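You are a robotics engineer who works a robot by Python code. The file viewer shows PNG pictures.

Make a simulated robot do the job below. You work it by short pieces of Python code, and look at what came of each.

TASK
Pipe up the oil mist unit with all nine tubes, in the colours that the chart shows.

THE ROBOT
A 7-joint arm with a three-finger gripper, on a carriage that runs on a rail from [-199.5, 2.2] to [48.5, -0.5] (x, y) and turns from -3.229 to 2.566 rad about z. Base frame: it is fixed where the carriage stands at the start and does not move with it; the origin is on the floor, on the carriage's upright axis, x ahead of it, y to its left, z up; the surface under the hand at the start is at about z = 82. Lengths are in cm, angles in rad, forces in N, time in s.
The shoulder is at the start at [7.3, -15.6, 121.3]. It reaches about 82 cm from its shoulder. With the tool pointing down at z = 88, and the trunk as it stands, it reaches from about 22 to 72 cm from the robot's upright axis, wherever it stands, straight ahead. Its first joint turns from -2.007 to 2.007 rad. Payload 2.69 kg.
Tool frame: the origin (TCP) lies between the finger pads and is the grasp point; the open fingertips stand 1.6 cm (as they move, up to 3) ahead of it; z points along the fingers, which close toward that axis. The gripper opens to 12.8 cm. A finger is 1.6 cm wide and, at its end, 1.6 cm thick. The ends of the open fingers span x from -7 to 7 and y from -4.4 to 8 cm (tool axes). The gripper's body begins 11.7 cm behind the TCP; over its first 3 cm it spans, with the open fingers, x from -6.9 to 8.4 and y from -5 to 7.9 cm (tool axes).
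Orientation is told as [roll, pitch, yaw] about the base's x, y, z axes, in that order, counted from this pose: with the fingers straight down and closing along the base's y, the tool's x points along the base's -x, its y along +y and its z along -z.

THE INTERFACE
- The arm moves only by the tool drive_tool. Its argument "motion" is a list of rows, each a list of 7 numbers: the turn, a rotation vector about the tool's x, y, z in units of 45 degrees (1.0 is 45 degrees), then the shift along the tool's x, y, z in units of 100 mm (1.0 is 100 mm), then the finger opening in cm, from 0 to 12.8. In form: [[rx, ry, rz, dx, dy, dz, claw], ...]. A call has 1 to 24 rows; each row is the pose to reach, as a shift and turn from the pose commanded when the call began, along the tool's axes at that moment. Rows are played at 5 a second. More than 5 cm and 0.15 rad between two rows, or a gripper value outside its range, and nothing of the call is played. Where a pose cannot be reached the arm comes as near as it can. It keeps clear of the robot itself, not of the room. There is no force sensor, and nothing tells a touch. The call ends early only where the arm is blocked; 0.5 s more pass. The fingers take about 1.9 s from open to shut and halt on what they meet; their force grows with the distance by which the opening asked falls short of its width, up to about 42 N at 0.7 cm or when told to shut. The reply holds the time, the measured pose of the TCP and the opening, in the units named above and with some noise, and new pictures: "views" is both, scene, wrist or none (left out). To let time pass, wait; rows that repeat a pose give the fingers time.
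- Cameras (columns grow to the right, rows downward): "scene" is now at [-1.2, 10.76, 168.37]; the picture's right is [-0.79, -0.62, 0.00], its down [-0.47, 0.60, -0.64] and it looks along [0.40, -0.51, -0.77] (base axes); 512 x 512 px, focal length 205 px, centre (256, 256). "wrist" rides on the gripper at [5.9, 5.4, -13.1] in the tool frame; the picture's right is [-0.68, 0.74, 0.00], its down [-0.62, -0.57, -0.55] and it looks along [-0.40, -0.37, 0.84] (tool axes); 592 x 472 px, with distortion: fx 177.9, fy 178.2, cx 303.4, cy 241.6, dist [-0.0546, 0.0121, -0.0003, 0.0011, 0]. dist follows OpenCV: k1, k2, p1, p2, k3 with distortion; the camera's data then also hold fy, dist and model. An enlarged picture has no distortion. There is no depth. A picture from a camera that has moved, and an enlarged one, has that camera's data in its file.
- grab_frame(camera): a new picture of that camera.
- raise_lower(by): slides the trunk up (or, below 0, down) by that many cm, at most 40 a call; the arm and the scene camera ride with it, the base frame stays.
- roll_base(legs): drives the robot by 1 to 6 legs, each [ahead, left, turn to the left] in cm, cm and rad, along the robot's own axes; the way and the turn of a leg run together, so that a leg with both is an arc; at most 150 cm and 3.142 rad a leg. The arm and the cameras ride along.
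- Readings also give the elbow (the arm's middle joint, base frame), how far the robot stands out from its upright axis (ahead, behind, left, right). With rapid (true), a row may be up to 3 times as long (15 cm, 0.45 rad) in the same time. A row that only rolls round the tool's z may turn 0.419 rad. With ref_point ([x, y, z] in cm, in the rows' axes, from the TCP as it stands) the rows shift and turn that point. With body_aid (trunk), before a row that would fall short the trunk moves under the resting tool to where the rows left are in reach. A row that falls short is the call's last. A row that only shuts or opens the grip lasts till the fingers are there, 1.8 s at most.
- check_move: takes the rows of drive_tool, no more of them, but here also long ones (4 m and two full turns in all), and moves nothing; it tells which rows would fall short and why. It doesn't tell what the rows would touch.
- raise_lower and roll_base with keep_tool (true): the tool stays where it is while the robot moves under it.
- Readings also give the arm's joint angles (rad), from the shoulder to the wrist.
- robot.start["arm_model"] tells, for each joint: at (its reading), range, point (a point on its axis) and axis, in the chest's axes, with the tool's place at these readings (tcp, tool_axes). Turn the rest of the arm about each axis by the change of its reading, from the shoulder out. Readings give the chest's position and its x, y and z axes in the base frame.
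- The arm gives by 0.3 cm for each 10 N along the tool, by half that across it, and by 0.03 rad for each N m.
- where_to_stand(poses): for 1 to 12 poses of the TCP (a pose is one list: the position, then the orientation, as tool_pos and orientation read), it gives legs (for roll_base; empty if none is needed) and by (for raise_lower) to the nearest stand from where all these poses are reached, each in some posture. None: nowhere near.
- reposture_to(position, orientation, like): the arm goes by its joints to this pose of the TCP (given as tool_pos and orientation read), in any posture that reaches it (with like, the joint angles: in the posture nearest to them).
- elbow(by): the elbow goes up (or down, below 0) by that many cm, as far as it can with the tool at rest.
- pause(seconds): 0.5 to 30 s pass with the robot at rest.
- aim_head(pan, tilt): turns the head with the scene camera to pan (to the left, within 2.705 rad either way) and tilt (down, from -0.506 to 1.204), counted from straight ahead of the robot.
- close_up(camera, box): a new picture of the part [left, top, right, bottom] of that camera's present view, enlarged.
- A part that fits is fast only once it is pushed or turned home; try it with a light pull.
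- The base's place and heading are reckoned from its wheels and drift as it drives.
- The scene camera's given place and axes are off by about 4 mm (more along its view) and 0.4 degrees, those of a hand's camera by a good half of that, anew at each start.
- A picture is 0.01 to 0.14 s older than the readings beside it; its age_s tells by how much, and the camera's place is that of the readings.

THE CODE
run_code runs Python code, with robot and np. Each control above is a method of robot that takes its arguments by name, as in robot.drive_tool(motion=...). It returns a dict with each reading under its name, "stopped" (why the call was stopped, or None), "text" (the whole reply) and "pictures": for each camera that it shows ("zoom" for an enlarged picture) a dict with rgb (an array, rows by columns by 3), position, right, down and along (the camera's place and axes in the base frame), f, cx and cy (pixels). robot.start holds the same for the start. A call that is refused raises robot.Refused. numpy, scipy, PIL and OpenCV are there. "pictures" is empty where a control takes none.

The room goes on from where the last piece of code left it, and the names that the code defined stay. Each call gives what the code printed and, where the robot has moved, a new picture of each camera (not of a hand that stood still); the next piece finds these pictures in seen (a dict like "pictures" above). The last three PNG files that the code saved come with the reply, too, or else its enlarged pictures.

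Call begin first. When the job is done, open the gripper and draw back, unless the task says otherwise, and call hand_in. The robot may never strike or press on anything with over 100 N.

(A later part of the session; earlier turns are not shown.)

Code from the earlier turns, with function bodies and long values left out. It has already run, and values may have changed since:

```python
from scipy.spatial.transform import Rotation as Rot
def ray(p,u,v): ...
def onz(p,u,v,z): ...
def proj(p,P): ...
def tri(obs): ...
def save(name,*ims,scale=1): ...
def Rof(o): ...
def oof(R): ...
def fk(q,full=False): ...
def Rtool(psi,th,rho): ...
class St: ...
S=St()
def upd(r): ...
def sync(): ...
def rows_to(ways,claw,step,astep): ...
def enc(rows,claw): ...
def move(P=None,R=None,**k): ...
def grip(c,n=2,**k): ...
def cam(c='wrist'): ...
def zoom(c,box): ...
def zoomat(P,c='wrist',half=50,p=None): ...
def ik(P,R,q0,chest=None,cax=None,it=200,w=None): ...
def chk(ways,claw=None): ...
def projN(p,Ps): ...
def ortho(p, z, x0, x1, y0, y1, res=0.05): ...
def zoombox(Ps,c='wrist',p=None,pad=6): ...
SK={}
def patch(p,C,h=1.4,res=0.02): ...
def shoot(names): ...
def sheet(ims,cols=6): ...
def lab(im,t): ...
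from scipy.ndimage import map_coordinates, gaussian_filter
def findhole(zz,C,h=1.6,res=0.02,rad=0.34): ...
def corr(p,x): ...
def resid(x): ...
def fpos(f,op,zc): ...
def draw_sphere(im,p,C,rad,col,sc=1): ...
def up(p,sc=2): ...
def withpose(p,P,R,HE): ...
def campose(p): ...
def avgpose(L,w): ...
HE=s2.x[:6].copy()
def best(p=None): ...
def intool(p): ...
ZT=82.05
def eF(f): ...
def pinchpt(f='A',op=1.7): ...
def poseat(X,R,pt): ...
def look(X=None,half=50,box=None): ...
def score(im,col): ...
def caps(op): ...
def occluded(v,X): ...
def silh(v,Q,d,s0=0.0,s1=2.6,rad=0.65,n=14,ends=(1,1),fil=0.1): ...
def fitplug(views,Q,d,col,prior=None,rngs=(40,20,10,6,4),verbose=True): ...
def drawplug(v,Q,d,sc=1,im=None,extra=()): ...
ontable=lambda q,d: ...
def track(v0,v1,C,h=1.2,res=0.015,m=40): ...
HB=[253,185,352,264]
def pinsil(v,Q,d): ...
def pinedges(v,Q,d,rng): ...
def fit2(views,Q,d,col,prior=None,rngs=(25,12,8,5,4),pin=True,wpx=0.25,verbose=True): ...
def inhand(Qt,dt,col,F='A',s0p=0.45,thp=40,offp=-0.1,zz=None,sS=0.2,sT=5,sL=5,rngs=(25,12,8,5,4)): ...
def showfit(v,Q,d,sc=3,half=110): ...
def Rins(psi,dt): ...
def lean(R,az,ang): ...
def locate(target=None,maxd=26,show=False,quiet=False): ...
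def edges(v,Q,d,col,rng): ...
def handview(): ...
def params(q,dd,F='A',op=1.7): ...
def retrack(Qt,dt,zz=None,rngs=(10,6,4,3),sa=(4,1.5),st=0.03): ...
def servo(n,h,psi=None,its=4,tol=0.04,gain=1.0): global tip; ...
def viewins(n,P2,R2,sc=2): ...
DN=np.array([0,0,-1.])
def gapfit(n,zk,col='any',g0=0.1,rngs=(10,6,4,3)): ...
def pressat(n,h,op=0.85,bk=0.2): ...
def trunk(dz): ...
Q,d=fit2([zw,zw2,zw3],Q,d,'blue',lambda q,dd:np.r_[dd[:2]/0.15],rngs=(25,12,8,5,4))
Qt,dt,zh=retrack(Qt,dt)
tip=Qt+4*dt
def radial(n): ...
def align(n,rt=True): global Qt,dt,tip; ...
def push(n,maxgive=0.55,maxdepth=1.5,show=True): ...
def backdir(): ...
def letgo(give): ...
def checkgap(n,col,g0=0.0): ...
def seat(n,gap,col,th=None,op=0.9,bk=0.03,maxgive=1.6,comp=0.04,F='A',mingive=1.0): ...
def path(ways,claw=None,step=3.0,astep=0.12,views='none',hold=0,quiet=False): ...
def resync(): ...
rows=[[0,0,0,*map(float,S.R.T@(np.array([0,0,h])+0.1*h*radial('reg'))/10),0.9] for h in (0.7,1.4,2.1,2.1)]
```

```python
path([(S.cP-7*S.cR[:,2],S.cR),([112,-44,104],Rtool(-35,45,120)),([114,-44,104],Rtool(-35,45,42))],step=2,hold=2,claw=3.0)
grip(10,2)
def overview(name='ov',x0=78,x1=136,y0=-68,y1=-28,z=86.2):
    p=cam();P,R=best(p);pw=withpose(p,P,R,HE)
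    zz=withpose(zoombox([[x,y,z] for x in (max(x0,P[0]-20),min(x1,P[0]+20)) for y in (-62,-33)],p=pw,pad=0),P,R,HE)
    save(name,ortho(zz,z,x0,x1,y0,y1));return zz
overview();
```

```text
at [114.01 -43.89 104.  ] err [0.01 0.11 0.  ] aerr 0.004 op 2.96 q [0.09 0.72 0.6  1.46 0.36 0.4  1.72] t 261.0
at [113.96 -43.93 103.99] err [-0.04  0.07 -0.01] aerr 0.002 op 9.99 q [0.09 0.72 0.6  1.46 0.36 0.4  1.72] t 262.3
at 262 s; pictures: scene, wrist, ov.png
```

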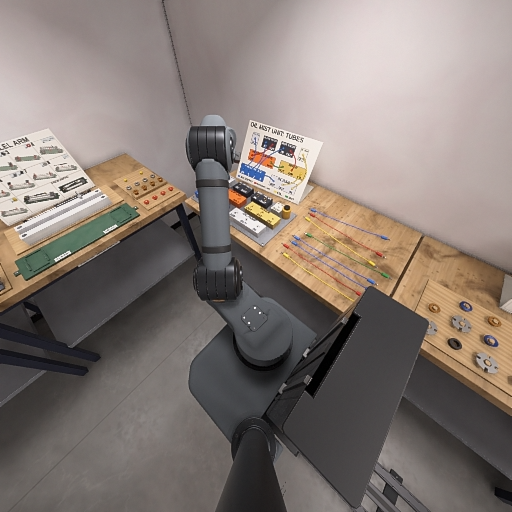

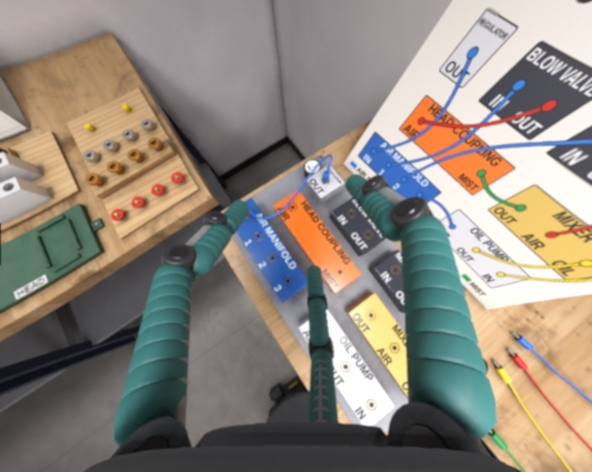

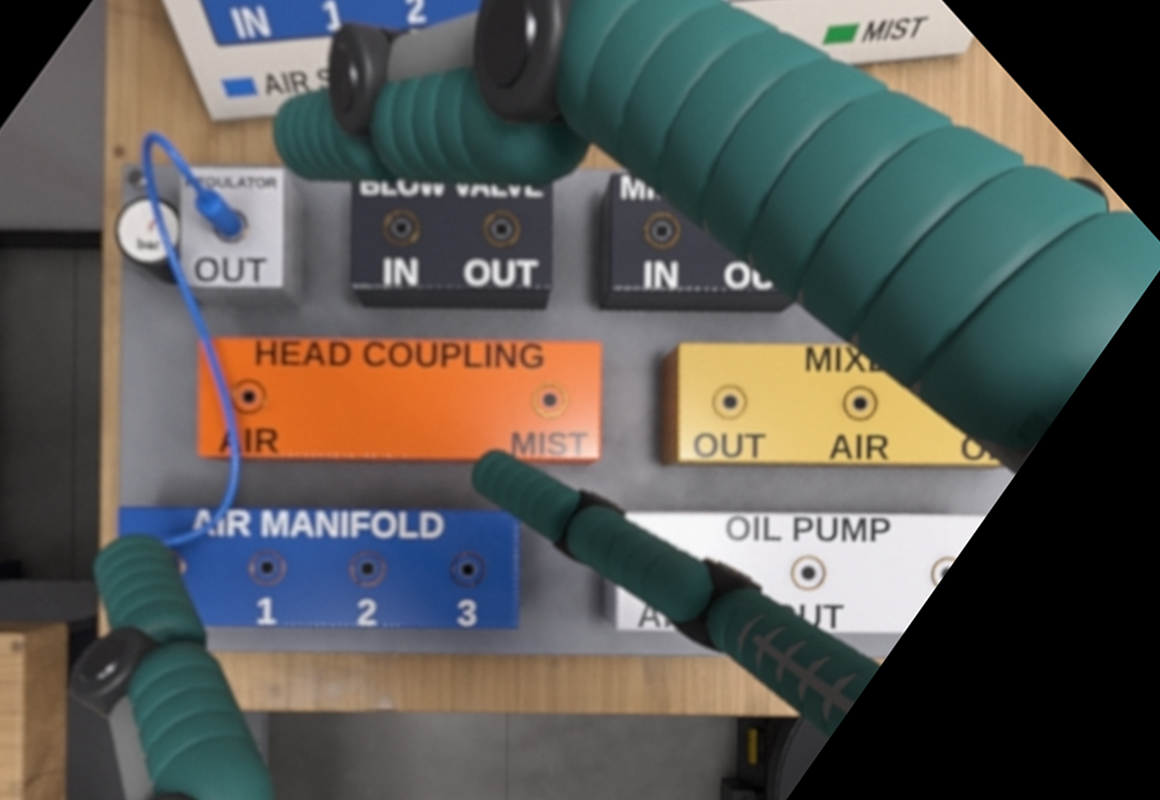

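```python
def go(ways,**k):
    t=chk(ways)
    if 'every row' not in t: print(t);raise RuntimeError('reach')
    return path(ways,**k)
def pick1(Q0,col,psi0=0,tilt=50,via=()):
    global Q,d,zl
    Rp=Rtool(psi0,tilt,-30);d0=np.array([np.cos(np.radians(psi0)),np.sin(np.radians(psi0)),0])
    go(list(via)+[poseat(np.array([Q0[0],Q0[1],ZT+10.5])-0.7*d0,Rp,pinchpt())],claw=2.6,hold=3)
    zl=look(np.array([Q0[0],Q0[1],ZT+0.65])+1.5*d0)
    Q,d=fit2([zl],[Q0[0],Q0[1],ZT+0.65],d0,col,lambda q,dd:np.array([(q[2]-ZT-0.65)/0.02,dd[2]/0.01]),rngs=(40,25,12,8,5,4))
    save('a',showfit(zl,Q,d))
go([([95,-38,108],Rtool(-20,30,10))],claw=2.6)
go([([80,-40,102],Rtool(-8,40,-20))])
zc=zoom('scene',[235,115,330,210]);save('chart',zc,scale=2)
pick1([72.15,-41.4],'red')
```

```text
at [ 94.97 -37.66 107.94] err [-0.03  0.34 -0.06] aerr 0.003 op 2.59 q [0.23 0.92 0.16 1.8  0.23 1.02 1.62] t 264.3
at [ 79.82 -39.64 101.94] err [-0.18  0.36 -0.06] aerr 0.006 op 2.59 q [0.55 1.2  0.22 2.13 0.52 1.22 0.98] t 266.0
at [ 70.22 -41.07  94.65] err [ 0.12  0.33 -0.11] aerr 0.005 op 2.59 q [0.83 1.24 0.59 2.07 0.44 1.37 0.58] t 267.7
fit rear [ 72.05 -41.25  82.7 ] dir [ 0.999 -0.033 -0.001] n 69 med px 0.46 bias [-1.6 -0.4]
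at 268 s; pictures: scene, wrist, chart.png, a.png
```

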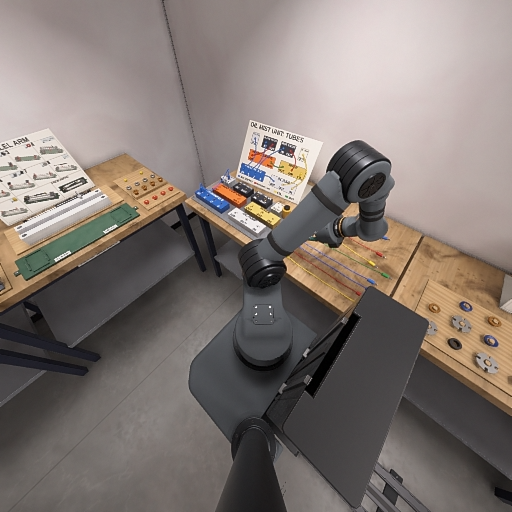

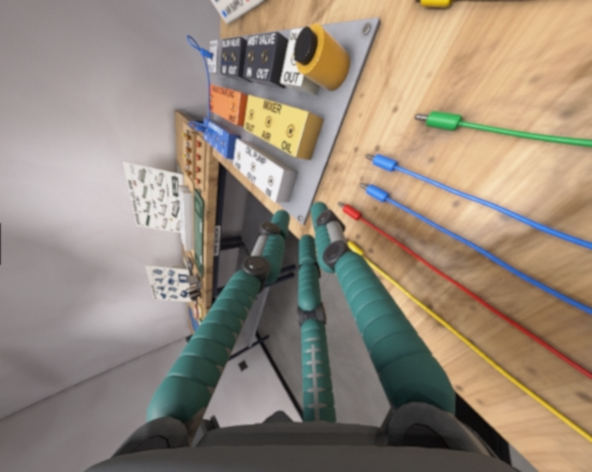

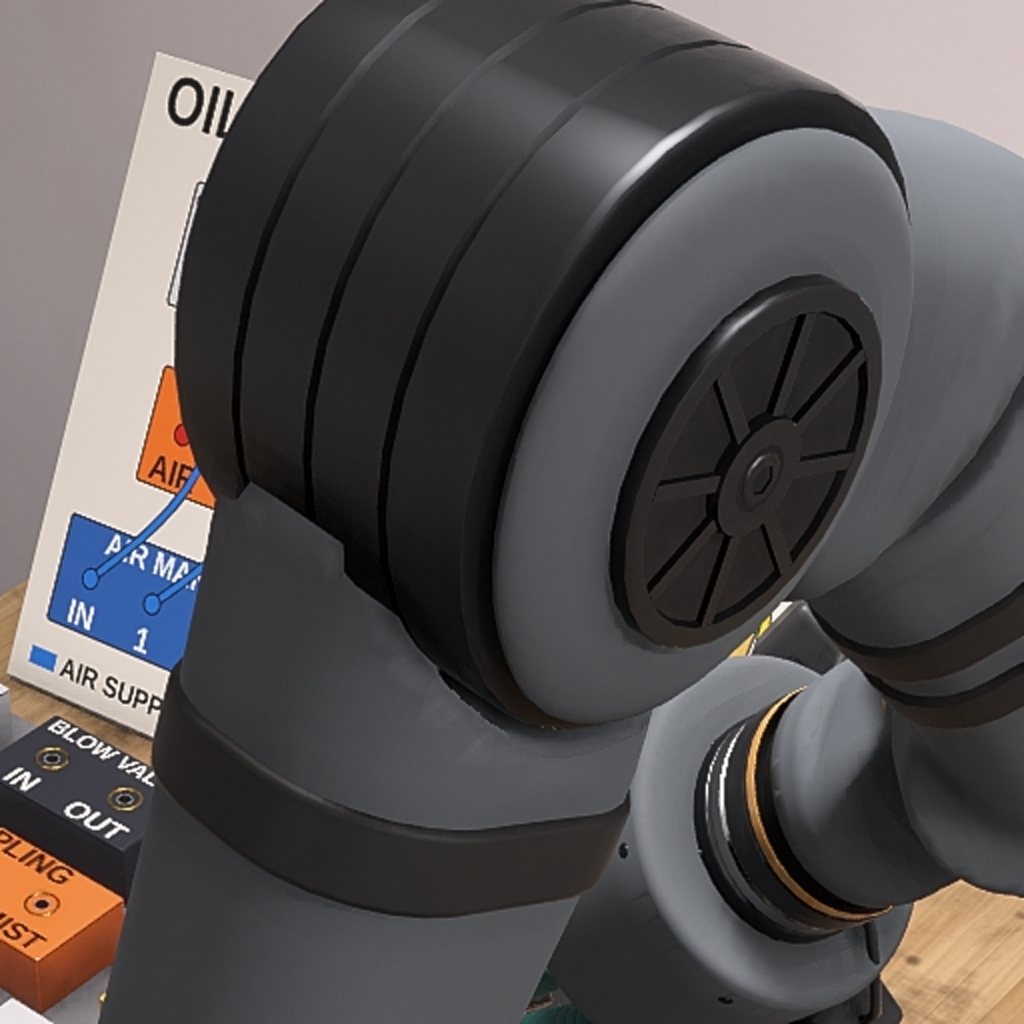

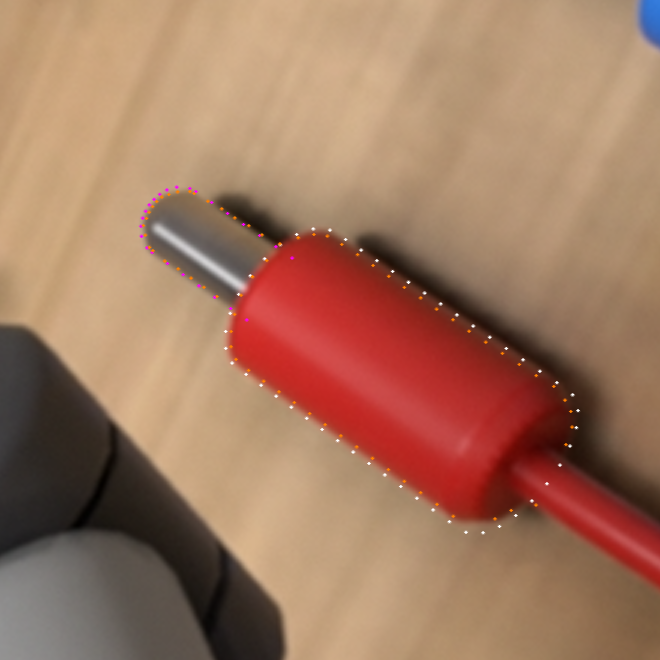

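```python
def pick2(col,tilt=50,s0=0.5,h=0.1):
    global Q,d,Qt,dt,tip
    Rp=Rtool(np.degrees(np.arctan2(d[1],d[0])),tilt,-30);X=Q+s0*d;X[2]=ZT+0.8
    go([poseat(X+[0,0,6],Rp,pinchpt()),poseat(X+[0,0,1.5],Rp,pinchpt())],step=1.5,hold=3,quiet=True)
    z2=look(box=HB);z2=dict(withpose(z2,S.cP,S.cR,HE),P=S.cP.copy(),R=S.cR.copy())
    Q2,d2=fit2([z2],Q,d,col,lambda q,dd:np.r_[(q[2]-Q[2])/0.03,(q-Q)[:2]/0.3,(dd-d)/0.01],rngs=(25,12,8,5,4))
    sh=(Q2+2.6*d2-Q-2.6*d)[:2];print('shift',sh.round(2));im0=showfit(z2,Q2,d2)
    if np.linalg.norm(sh)>0.6: save('a',im0);raise RuntimeError('shift')
    X[:2]+=sh
    move(*poseat(X+[0,0,1.3],Rp,pinchpt()),step=0.5,quiet=True)
    move(*poseat(X+[0,0,h],Rp,pinchpt()),step=0.4,hold=2)
    grip(1.9,2,quiet=True);grip(0.9,4)
    Qt=Rp.T@(X-s0*d+[0,0,-0.25]-poseat(X,Rp,pinchpt())[0]);dt=Rp.T@d
    move(S.cP+[0,0,3],step=1,hold=2,quiet=True)
    Qt,dt,zh=inhand(Qt,dt,col,s0p=s0-0.1,thp=90-tilt,offp=-0.2);tip=Qt+4*dt
    save('a',im0,showfit(zh,Qt,dt))
zc=zoom('scene',[235,115,330,210]);save('chart',zc,scale=2)
pick2('red')
```

```text
fit rear [ 71.96 -41.33  82.7 ] dir [ 0.999 -0.032 -0.001] n 29 med px 0.47 bias [-0.3 -0.1]
shift [-0.09 -0.08]
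at [ 71.   -41.19  85.28] err [-0.12  0.11  0.12] aerr 0.002 op 2.59 q [0.76 1.3  0.88 2.05 0.65 1.15 0.44] t 271.3
at [ 71.12 -41.03  85.14] err [ 0.    0.27 -0.02] aerr 0.002 op 1.68 q [0.76 1.3  0.89 2.05 0.65 1.15 0.44] t 274.2
fit rear [-1.    0.58  2.3 ] dir [ 0.548 -0.3    0.78 ] n 27 med px 0.42 bias [ 0.1 -0.2]
theta 38.7 lat 0.8 s0 0.33 off -0.17 side 0.00 tip [ 1.19 -0.62  5.42]
at 275 s; pictures: scene, wrist, chart.png, a.png
```

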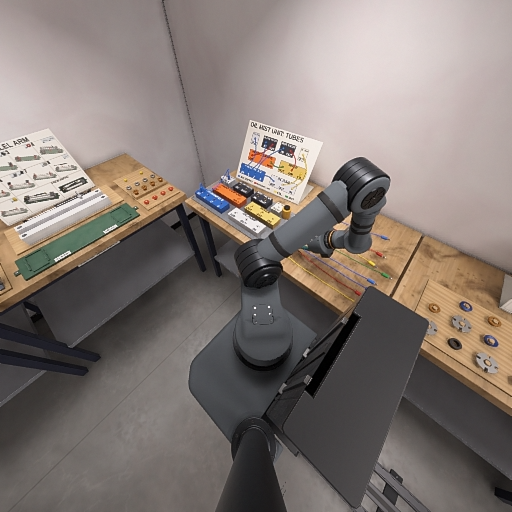

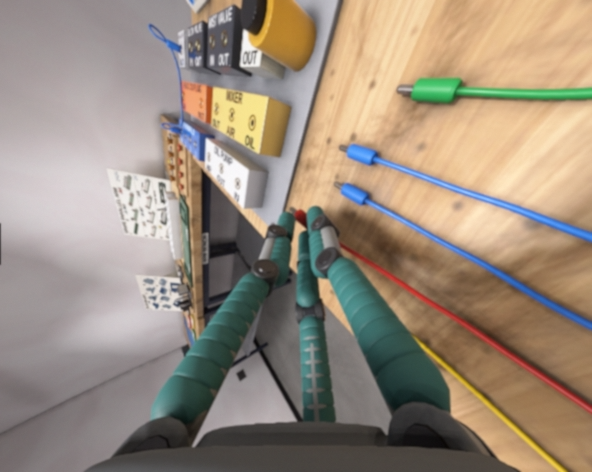

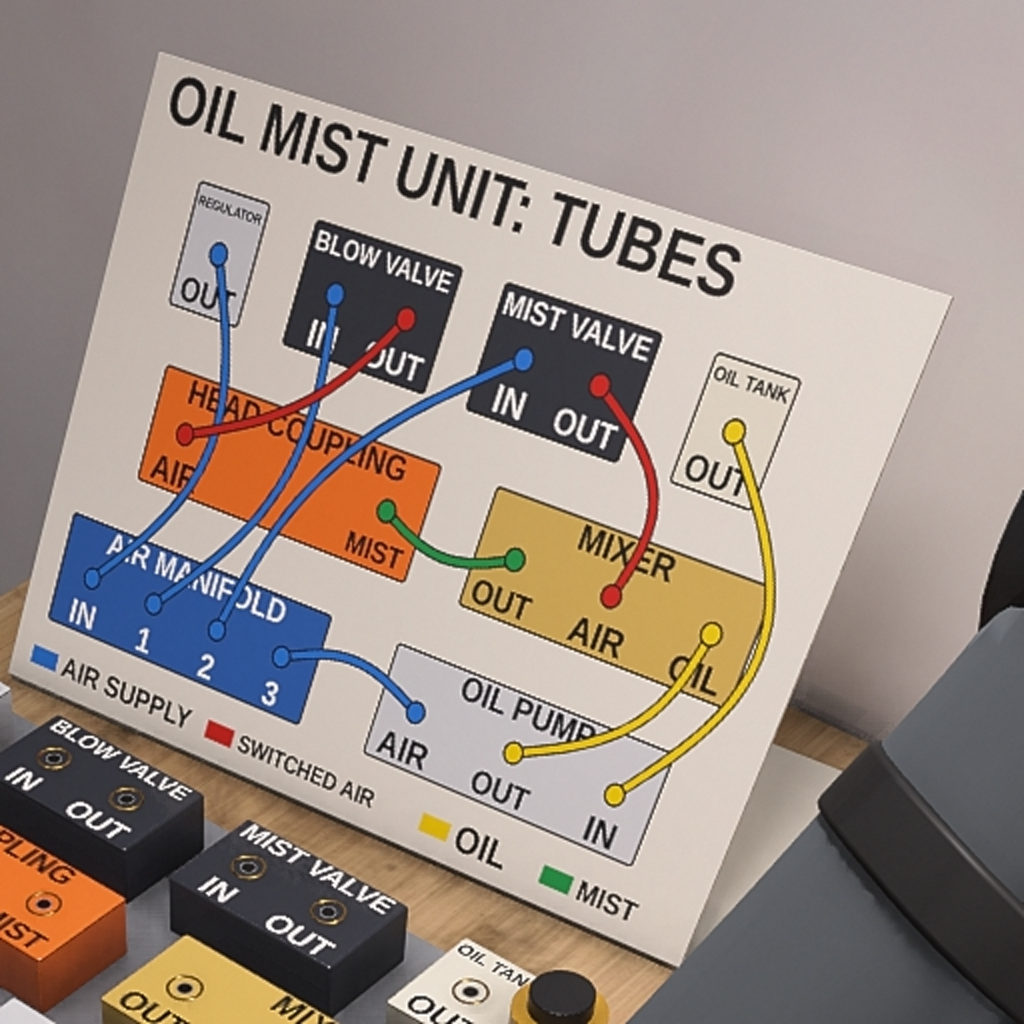

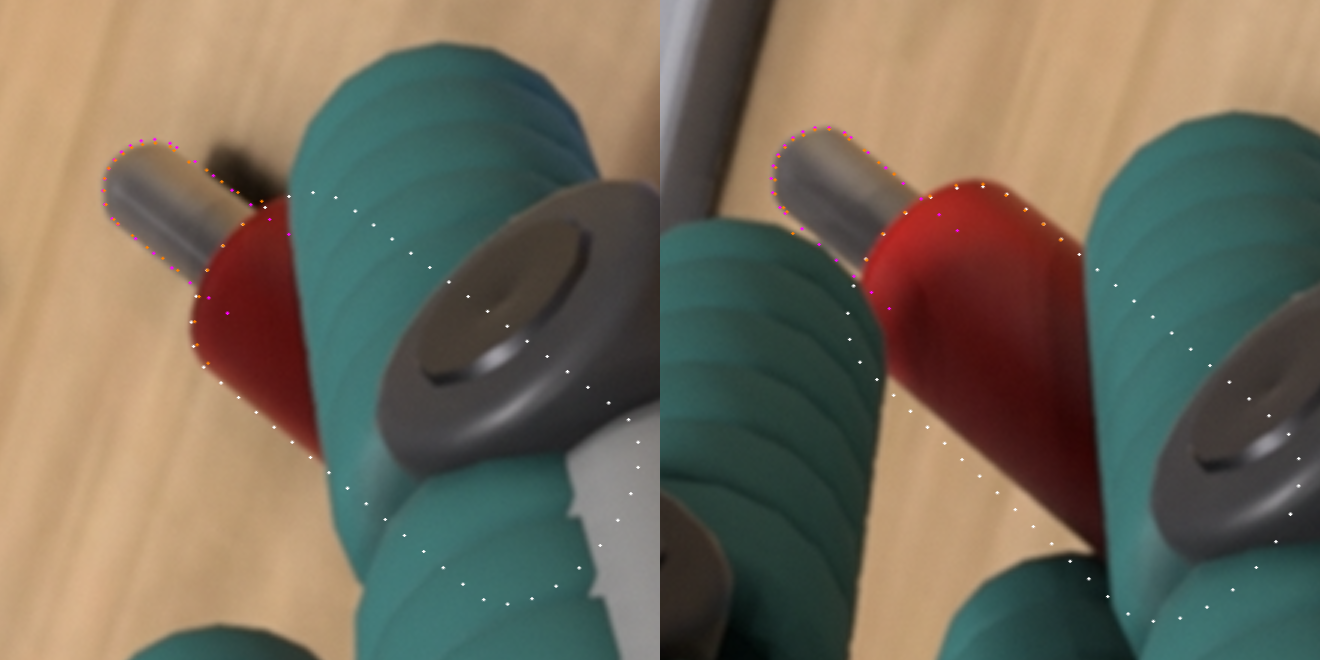

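```python
def score(im,col):
    im=gaussian_filter(im.astype(float),(1,1,0));s=im.sum(2)+10;r,g,b=[im[...,i]/s for i in range(3)]
    return {'blue':(b-g)-0.08,'red':(r-g)-0.19,'red2':(r-g)-0.42,'yellow':np.minimum((g-b)-0.19,0.2-(r-g)),'green':np.minimum((g-b)-0.12,(g-r)-0.10)}[col]
Qt,dt,zh=inhand(Qt,dt,'red',s0p=0.35,thp=40,offp=-0.2);im0=showfit(zh,Qt,dt)
Q3,d3,zh=inhand(Qt,dt,'any',s0p=0.35,thp=40,offp=-0.2,rngs=(10,6,4,3))
save('a',im0,showfit(zh,Q3,d3))
```

```text
fit rear [-1.05  0.65  2.54] dir [ 0.55  -0.335  0.765] n 41 med px 0.62 bias [-1.  -0.2]
theta 40.1 lat -0.9 s0 0.20 off -0.38 side 0.03 tip [ 1.14 -0.7   5.6 ]
fit rear [-1.06  0.65  2.51] dir [ 0.552 -0.333  0.764] n 42 med px 0.44 bias [-0.6 -0. ]
theta 40.2 lat -0.7 s0 0.23 off -0.36 side 0.03 tip [ 1.15 -0.69  5.56]
at 275 s; pictures: a.png
```

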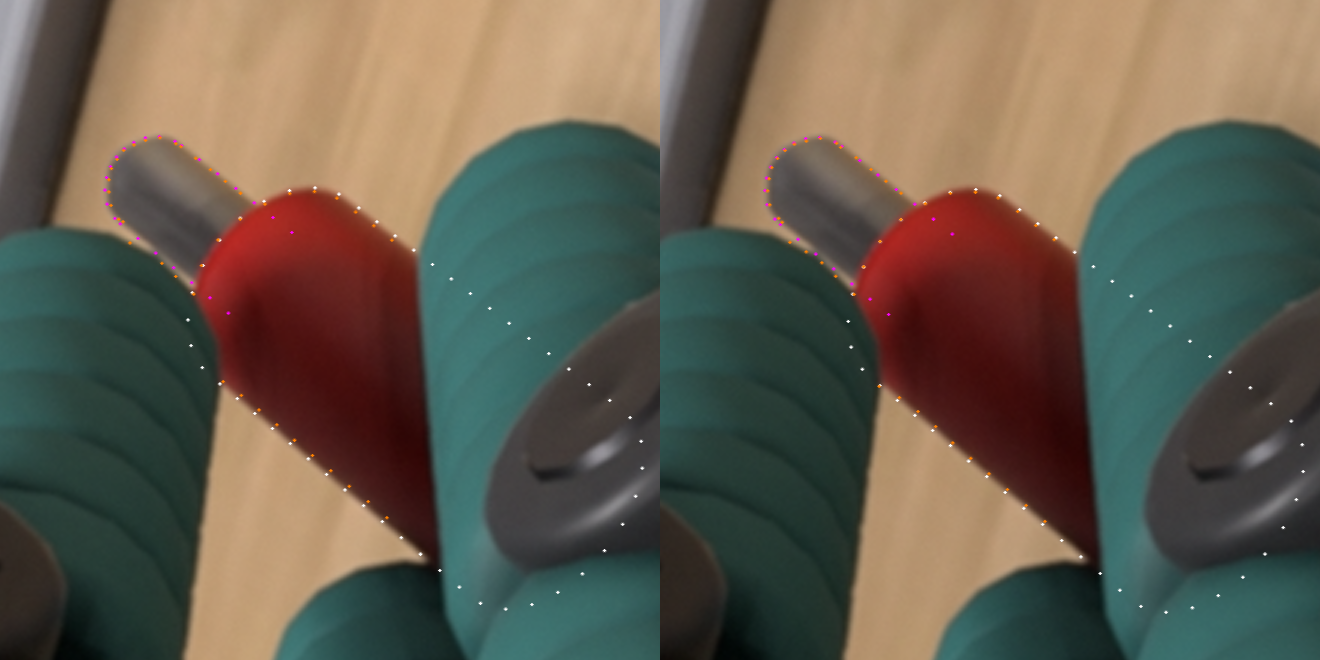

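```python
Qt,dt=Q3,d3;tip=Qt+4*dt
def liftroll():
    y=S.cP[1]
    go([([S.cP[0]-3,y,105],Rtool(-10,45,-30)),([S.cP[0]-2,0.5*(y-40),115],Rtool(-20,40,-30)),([84,-38,122],Rtool(-30,40,-30))],step=2,hold=2)
    go([([92,-33,121],Rtool(-30,40,30)),([97,-29,120],Rtool(-30,40,90)),([100,-25,119],Rtool(-35,40,150))],step=2,hold=2)
liftroll()
sk=SK['headAIR'];Ri=Rins(-48,dt)
go([poseat([108,-21,112],Ri,tip),poseat([110,-21,98],Ri,tip),poseat([115,-33,97],Ri,tip),poseat(sk+[-2,3,8],Ri,tip),poseat(sk+[0,0,4],Ri,tip),poseat(sk+[0,0,2.3],Ri,tip)],step=1.5,hold=4)
Qt,dt,zh=retrack(Qt,dt);tip=Qt+4*dt
P2,R2,ob=locate('headAIR',show=True);print((P2+R2@tip-sk).round(2))
save('a',showfit(zh,Qt,dt),viewins('headAIR',P2,R2))
```

```text
at [ 84.06 -37.81 122.28] err [0.06 0.19 0.28] aerr 0.004 op 1.68 q [ 0.42  1.13 -0.18  1.68  0.17  1.53  2.1 ] t 281.2
at [100.08 -24.94 118.88] err [ 0.08  0.06 -0.12] aerr 0.007 op 1.68 q [ 0.01  0.7  -0.22  1.86 -0.16  0.95  0.12] t 287.9
at [121.58 -46.16  93.55] err [-0.19  0.02 -0.16] aerr 0.006 op 1.68 q [ 0.24  0.36  1.03  0.99 -0.48  0.53  0.88] t 297.6
theta 40.2 lat -0.2 s0 0.22 off -0.36 side 0.04 tip [ 1.17 -0.65  5.57]
locate ['headAIR', 'headMIST', 'man1', 'man2', 'man3', 'pumpAIR'] dP vs cmd [-0.26 -0.   -0.17] rot [-0.0067 -0.0091 -0.0001] cost 13.7
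[-0.18 -0.01  2.16]
at 298 s; pictures: scene, wrist, loc.png, a.png
```

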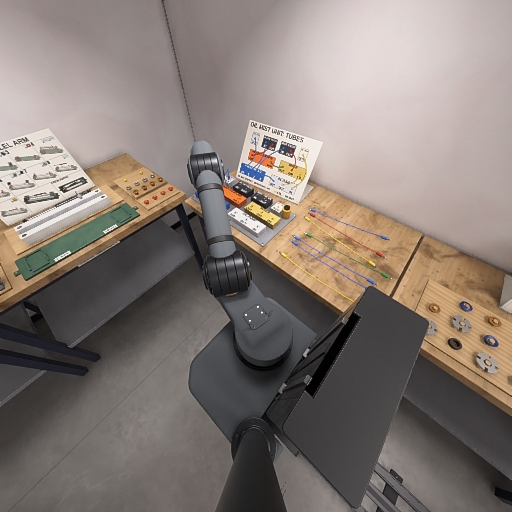

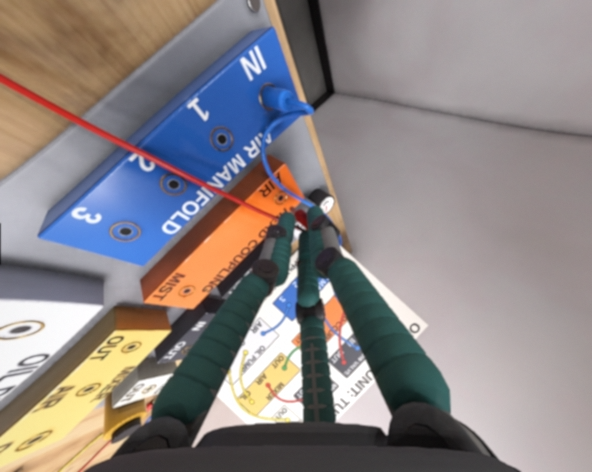

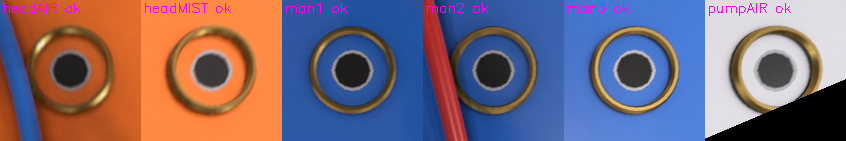

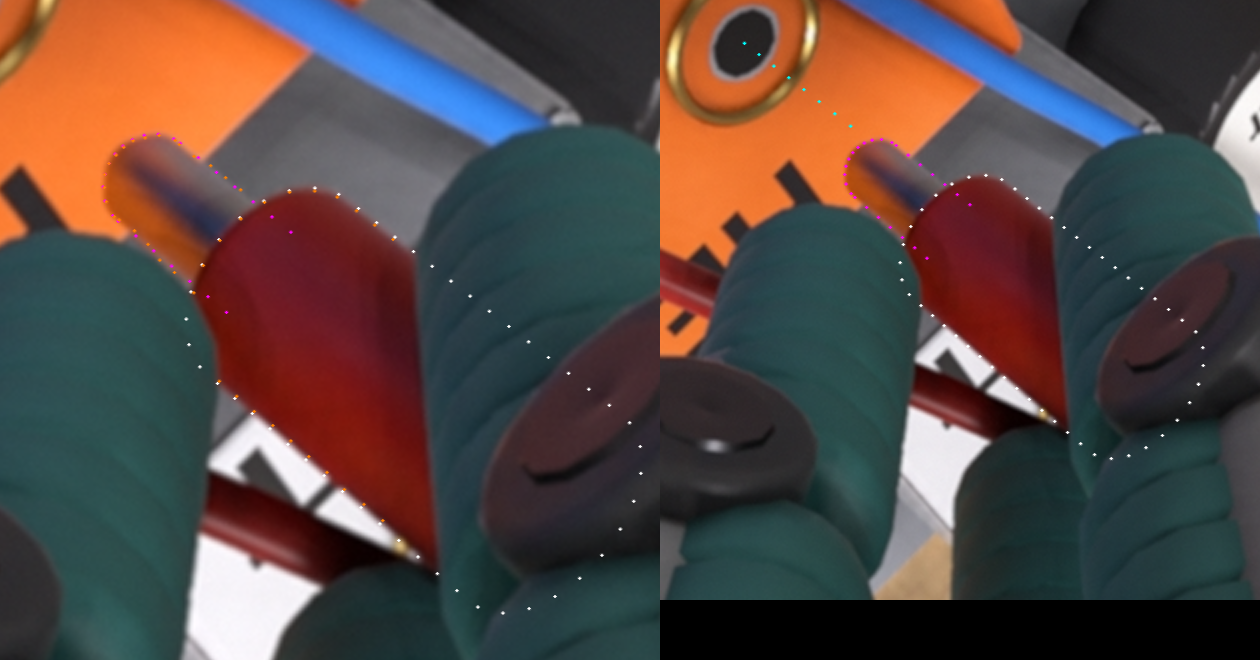

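```python
P2,R2=align('headAIR');save('a',viewins('headAIR',P2,R2))
dep,want=push('headAIR')
```

```text
err [-0.18 -0.01  1.16] axis [0.8 0. ] ['headAIR', 'headMIST', 'man1', 'man2', 'man3', 'pumpAIR']
  err [ 0.03 -0.03  0.25] axis [0.7 0.1] ['headAIR', 'headMIST', 'man1', 'man2', 'man3']
  err [ 0.   -0.04 -0.02] axis [0.7 0.1] ['headAIR', 'headMIST', 'man1', 'man2', 'man3']
theta 40.4 lat -0.1 s0 0.22 off -0.36 side 0.04 tip [ 1.19 -0.65  5.56]
  err [ 0.   -0.02  0.48] axis [0.6 0.4] ['headAIR', 'headMIST', 'man1', 'man2', 'man3']
  err [ 0.01 -0.02  0.07] axis [0.6 0.4] ['headAIR', 'headMIST', 'man1', 'man2', 'man3']
  tip [0.09 0.04 0.27] want 0.28 give 0.11 1.68 4
  tip [ 0.09  0.04 -0.01] want -0.02 give 0.22 1.68 4
  tip [ 0.06  0.01 -0.33] want -0.32 give 0.07 1.68 4
  tip [ 0.05 -0.01 -0.56] want -0.62 give 0.17 1.68 4
  tip [ 0.05  0.   -0.69] want -0.92 give 0.22 1.68 4
  tip [ 0.02  0.04 -1.  ] want -1.22 give 0.27 1.68 4
  tip [ 0.06  0.   -1.11] want -1.52 give 0.44 1.68 4
  tip [ 0.12 -0.03 -1.2 ] want -1.82 give 0.65 1.64 4
at 306 s; pictures: scene, wrist, a.png, push.png
```

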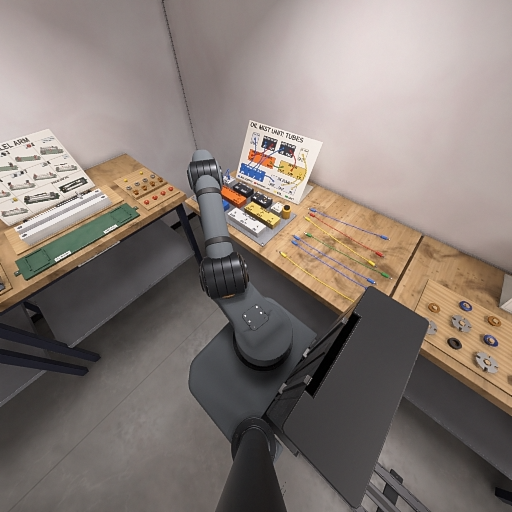

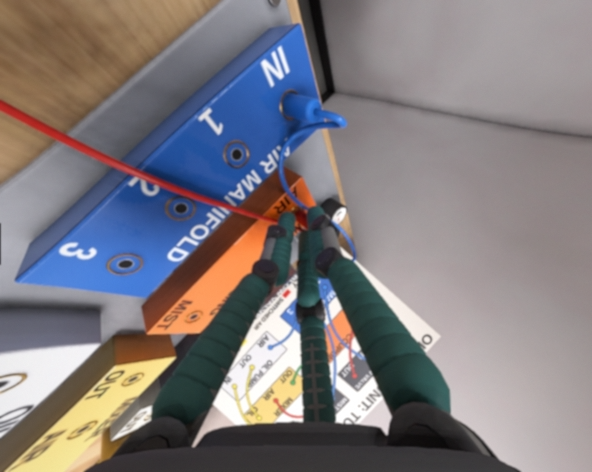

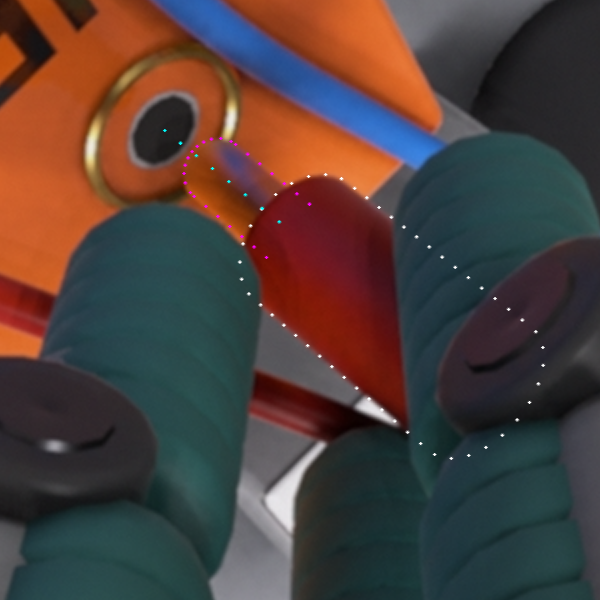

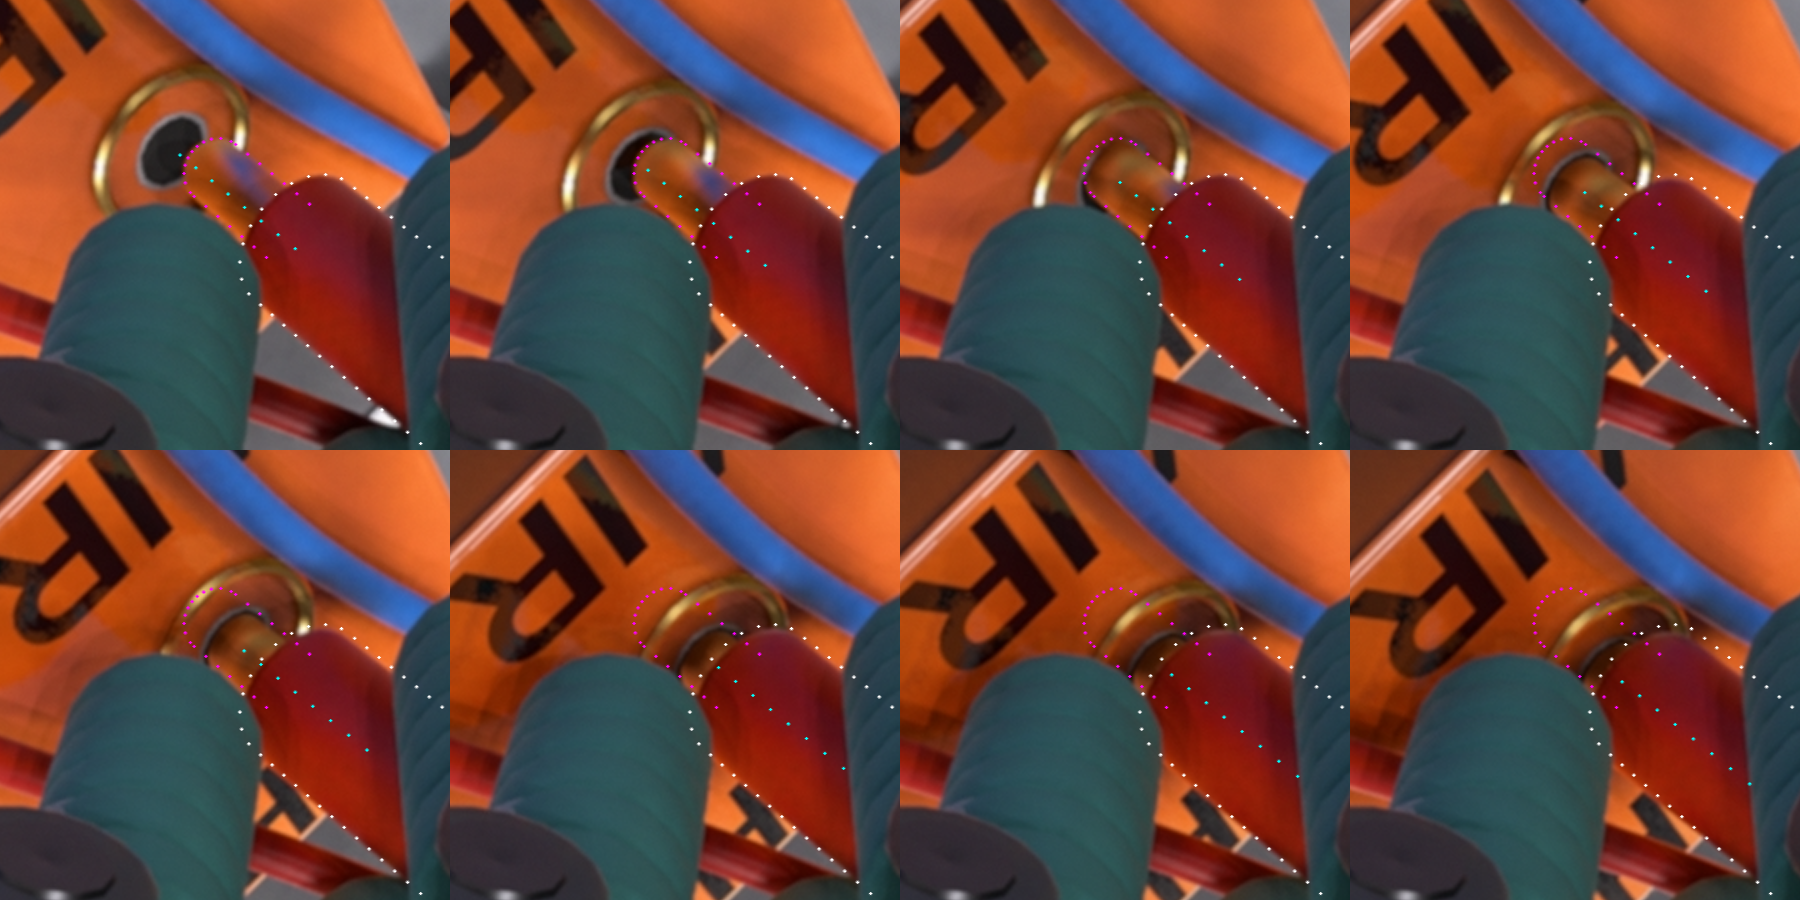

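```python
letgo(0.65);seat('headAIR',0.35,'red2');
```

```text
press start err [ 0.06  0.09 -0.01] 4
  pinch bk 0.04 side -0.05 h 3.71 give -0.05 0.82 4
  pinch bk -0.00 side -0.04 h 3.55 give 0.00 0.82 4
  pinch bk -0.03 side -0.04 h 3.45 give 0.19 0.82 4
  pinch bk -0.04 side -0.03 h 3.42 give 0.41 0.82 4
  pinch bk -0.05 side 0.05 h 3.36 give 0.59 0.82 4
  pinch bk 0.03 side 0.08 h 3.29 give 0.82 0.82 4
  pinch bk 0.10 side 0.06 h 2.92 give 0.65 0.82 4
  pinch bk 0.09 side 0.06 h 2.86 give 0.87 0.82 4
  pinch bk 0.07 side 0.06 h 2.83 give 1.09 0.82 4
headAIR gap -0.16 tilt [1.4 0.3]
at 323 s; pictures: scene, wrist, seat.png, gap.png
```

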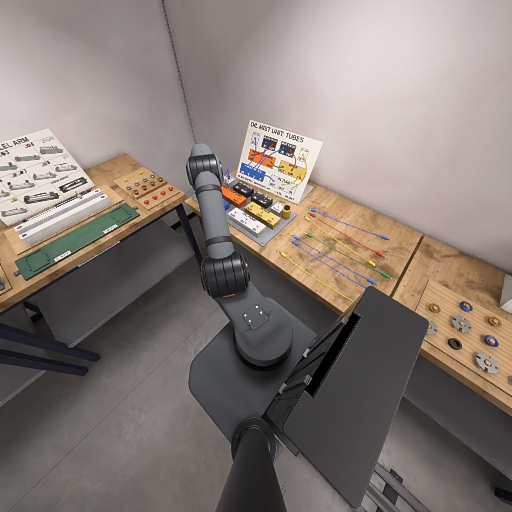

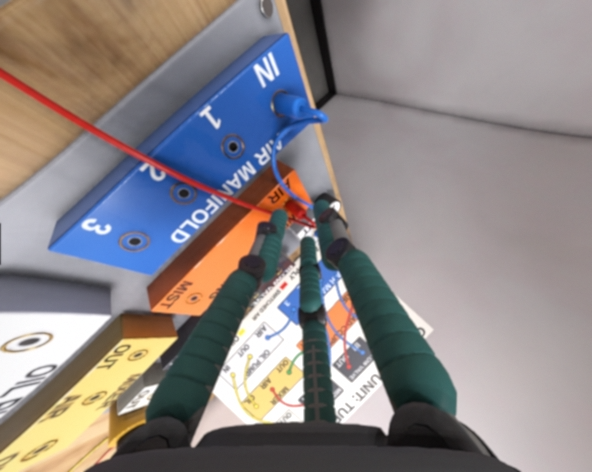

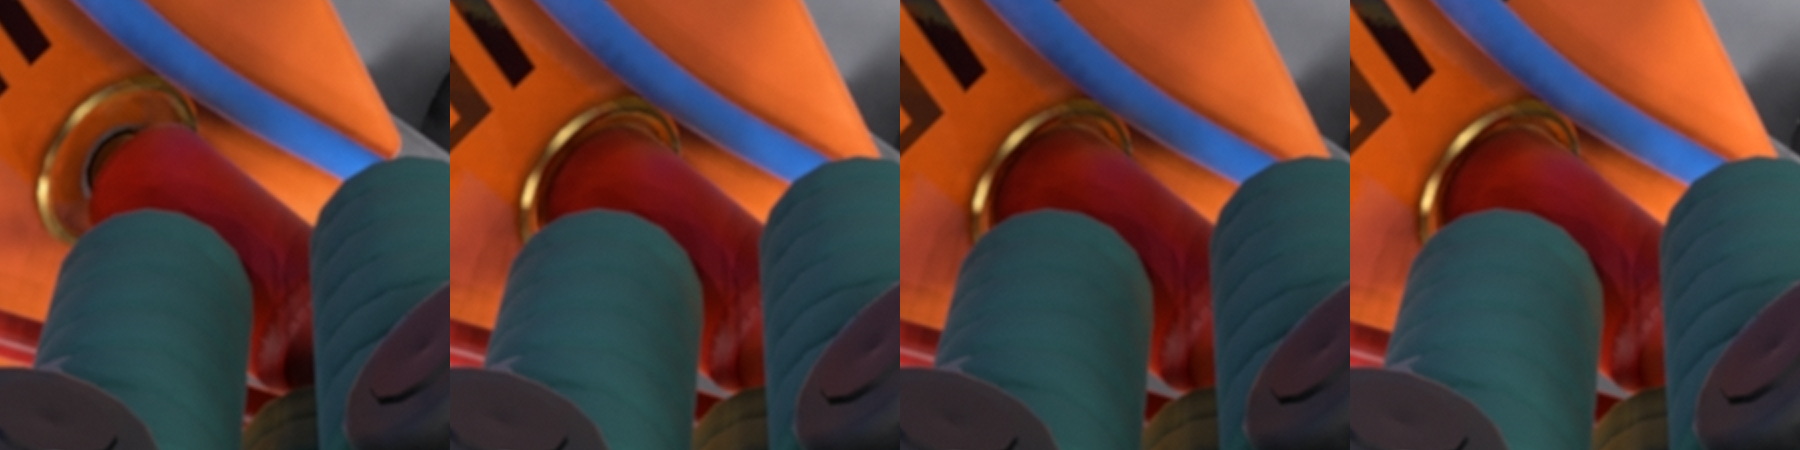

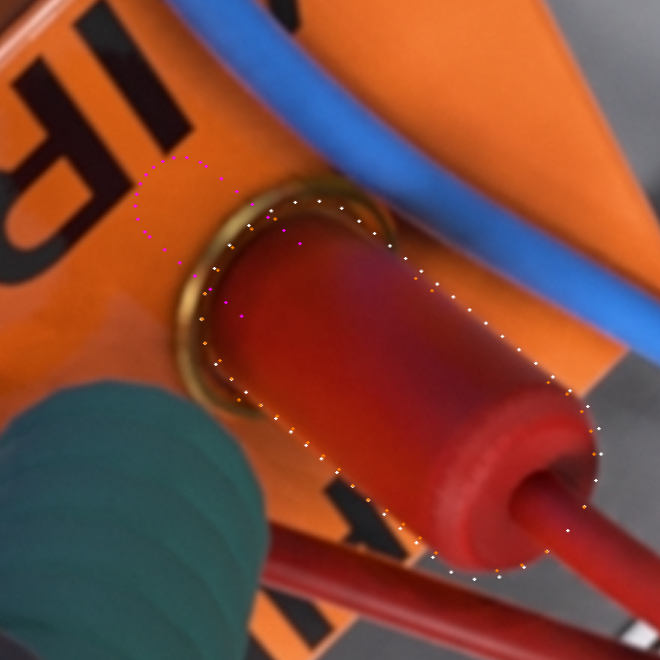

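```python
def retreat(): path([(S.cP-4*S.cR[:,2],S.cR),(S.cP-4*S.cR[:,2]+[0,0,3]+3*backdir(),S.cR)],step=1.5,quiet=True)
def wview():
    p=cam();P,R=best(p);pw=withpose(p,P,R,HE);pw.update(P=P,R=R,op=S.op);return pw
retreat()
go([([112,-28,100],Rtool(-55,42,150)),([112,-20,92],Rtool(-60,42,150))],claw=3.6,hold=3)
pw=wview();zs=zoomat([118,-32,80],c='scene',half=43)
save('a',pw,zs)
```

```text
at [111.88 -19.7   91.88] err [-0.12  0.3  -0.12] aerr 0.008 op 3.6 q [-0.96  1.32  0.8   1.55 -1.35  0.54  2.09] t 327.4
at 327 s; pictures: scene, wrist, a.png
```

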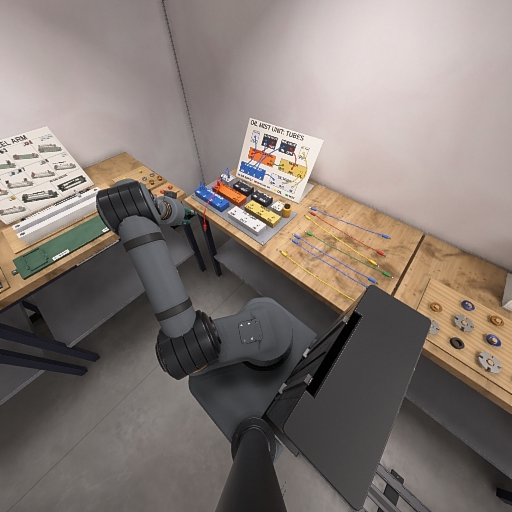

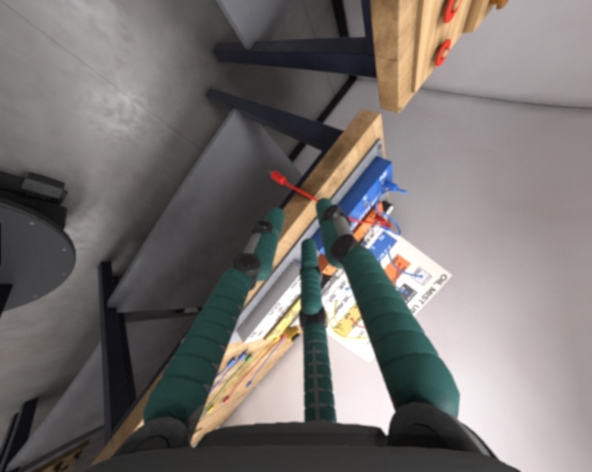

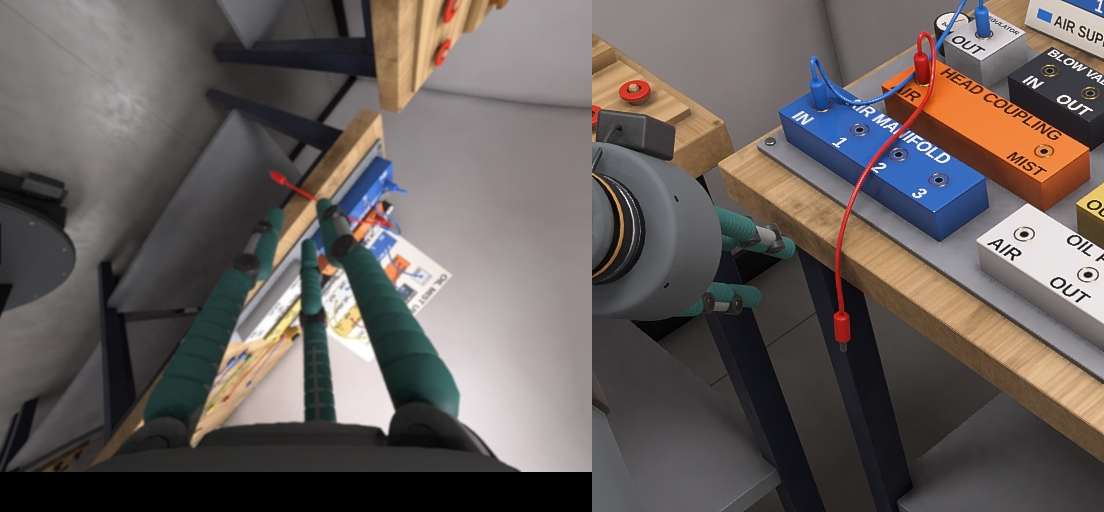

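```python
def Rgrasp(psi,th,d):
    R=Rins(psi,np.cos(np.radians(th))*np.array([0,0,1.])+np.sin(np.radians(th))*eF('A'))
    ax=np.cross(DN,d);n=np.linalg.norm(ax)
    return Rot.from_rotvec(ax/max(n,1e-9)*np.arcsin(min(n,1))).as_matrix()@R
def hang1(X,col,psi=-60,th=40,s0=0.5,d0=None):
    global Q,d,Qt,dt,HV
    d0=DN if d0 is None else np.array(d0)/np.linalg.norm(d0)
    zw=look(X);Q,d=fit2([zw],X-1.3*d0,d0,col,lambda q,dd:np.r_[(q+1.3*dd-X)/0.5,(dd-d0)[:2]/0.25],rngs=(40,25,12,8,5,4))
    Rh=Rgrasp(psi,th,d);bk=-np.r_[Rh[:2,2],0]/np.linalg.norm(Rh[:2,2])
    go([poseat(Q+8*bk+[0,0,5],Rh,pinchpt()),poseat(Q+4*bk+[0,0,2.5],Rh,pinchpt())],step=2,hold=3,claw=3.6,quiet=True)
    zw2=look(Q+1.5*d);HV=[zw,zw2]
    Q,d=fit2(HV,Q,d,col,lambda q,dd:np.r_[(dd-d0)[:2]/0.25],rngs=(60,40,25,12,8,5,4))
    save('a',showfit(zw,Q,d),showfit(zw2,Q,d))
def hang2(col,psi=-60,th=40,s0=0.5):
    global Q,d,Qt,dt,tip
    Rh=Rgrasp(psi,th,d);bk=-np.r_[Rh[:2,2],0]/np.linalg.norm(Rh[:2,2])
    Pg,_=poseat(Q+s0*d,Rh,pinchpt())
    go([(Pg+2.5*bk,Rh),(Pg,Rh)],step=1,hold=3,quiet=True)
    zw3=look(box=HB)
    Q3,d3=fit2([zw3],Q,d,col,lambda q,dd:np.r_[(q-Q)/0.15,(dd-d)/0.03],rngs=(25,12,8,5,4))
    Qt=zw3['R'].T@(Q3-zw3['P']);dt=zw3['R'].T@d3;print('theta %.1f lat %.1f s0 %.2f off %.2f side %.2f'%params(Qt,dt));im0=showfit(zw3,Q3,d3)
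    e=Qt+s0*dt-pinchpt();print('corr',e.round(2))
    if np.linalg.norm(e)>0.7: save('a',im0);raise RuntimeError('off')
    if np.linalg.norm(e)>0.1: move(S.cP+S.cR@e,hold=2,quiet=True,step=0.5);Qt=Qt-e
    grip(2.2,3,quiet=True);grip(0.9,4)
    th_=params(Qt,dt)[0]
    Qt,dt,zh=inhand(Qt,dt,col,s0p=s0-0.1,thp=th_,offp=-0.05)
    Qt,dt,zh=inhand(Qt,dt,'any',s0p=s0-0.1,thp=th_,offp=-0.05,rngs=(6,4,3));tip=Qt+4*dt
    save('a',im0,showfit(zh,Qt,dt))
X,e=tri([(pw,278,177),(zs,250,328)]);print(X,e)
hang1(X,'red')
```

```text
[115.98005502 -28.4224657   75.19419276] [0.03, 0.03]
fit rear [115.96 -28.71  76.53] dir [-0.016  0.179 -0.984] n 56 med px 0.25 bias [-0.   0.2]
fit rear [115.97 -28.83  76.43] dir [-0.017  0.199 -0.98 ] n 78 med px 0.32 bias [-0.   0.2]
at 330 s; pictures: scene, wrist, a.png
```

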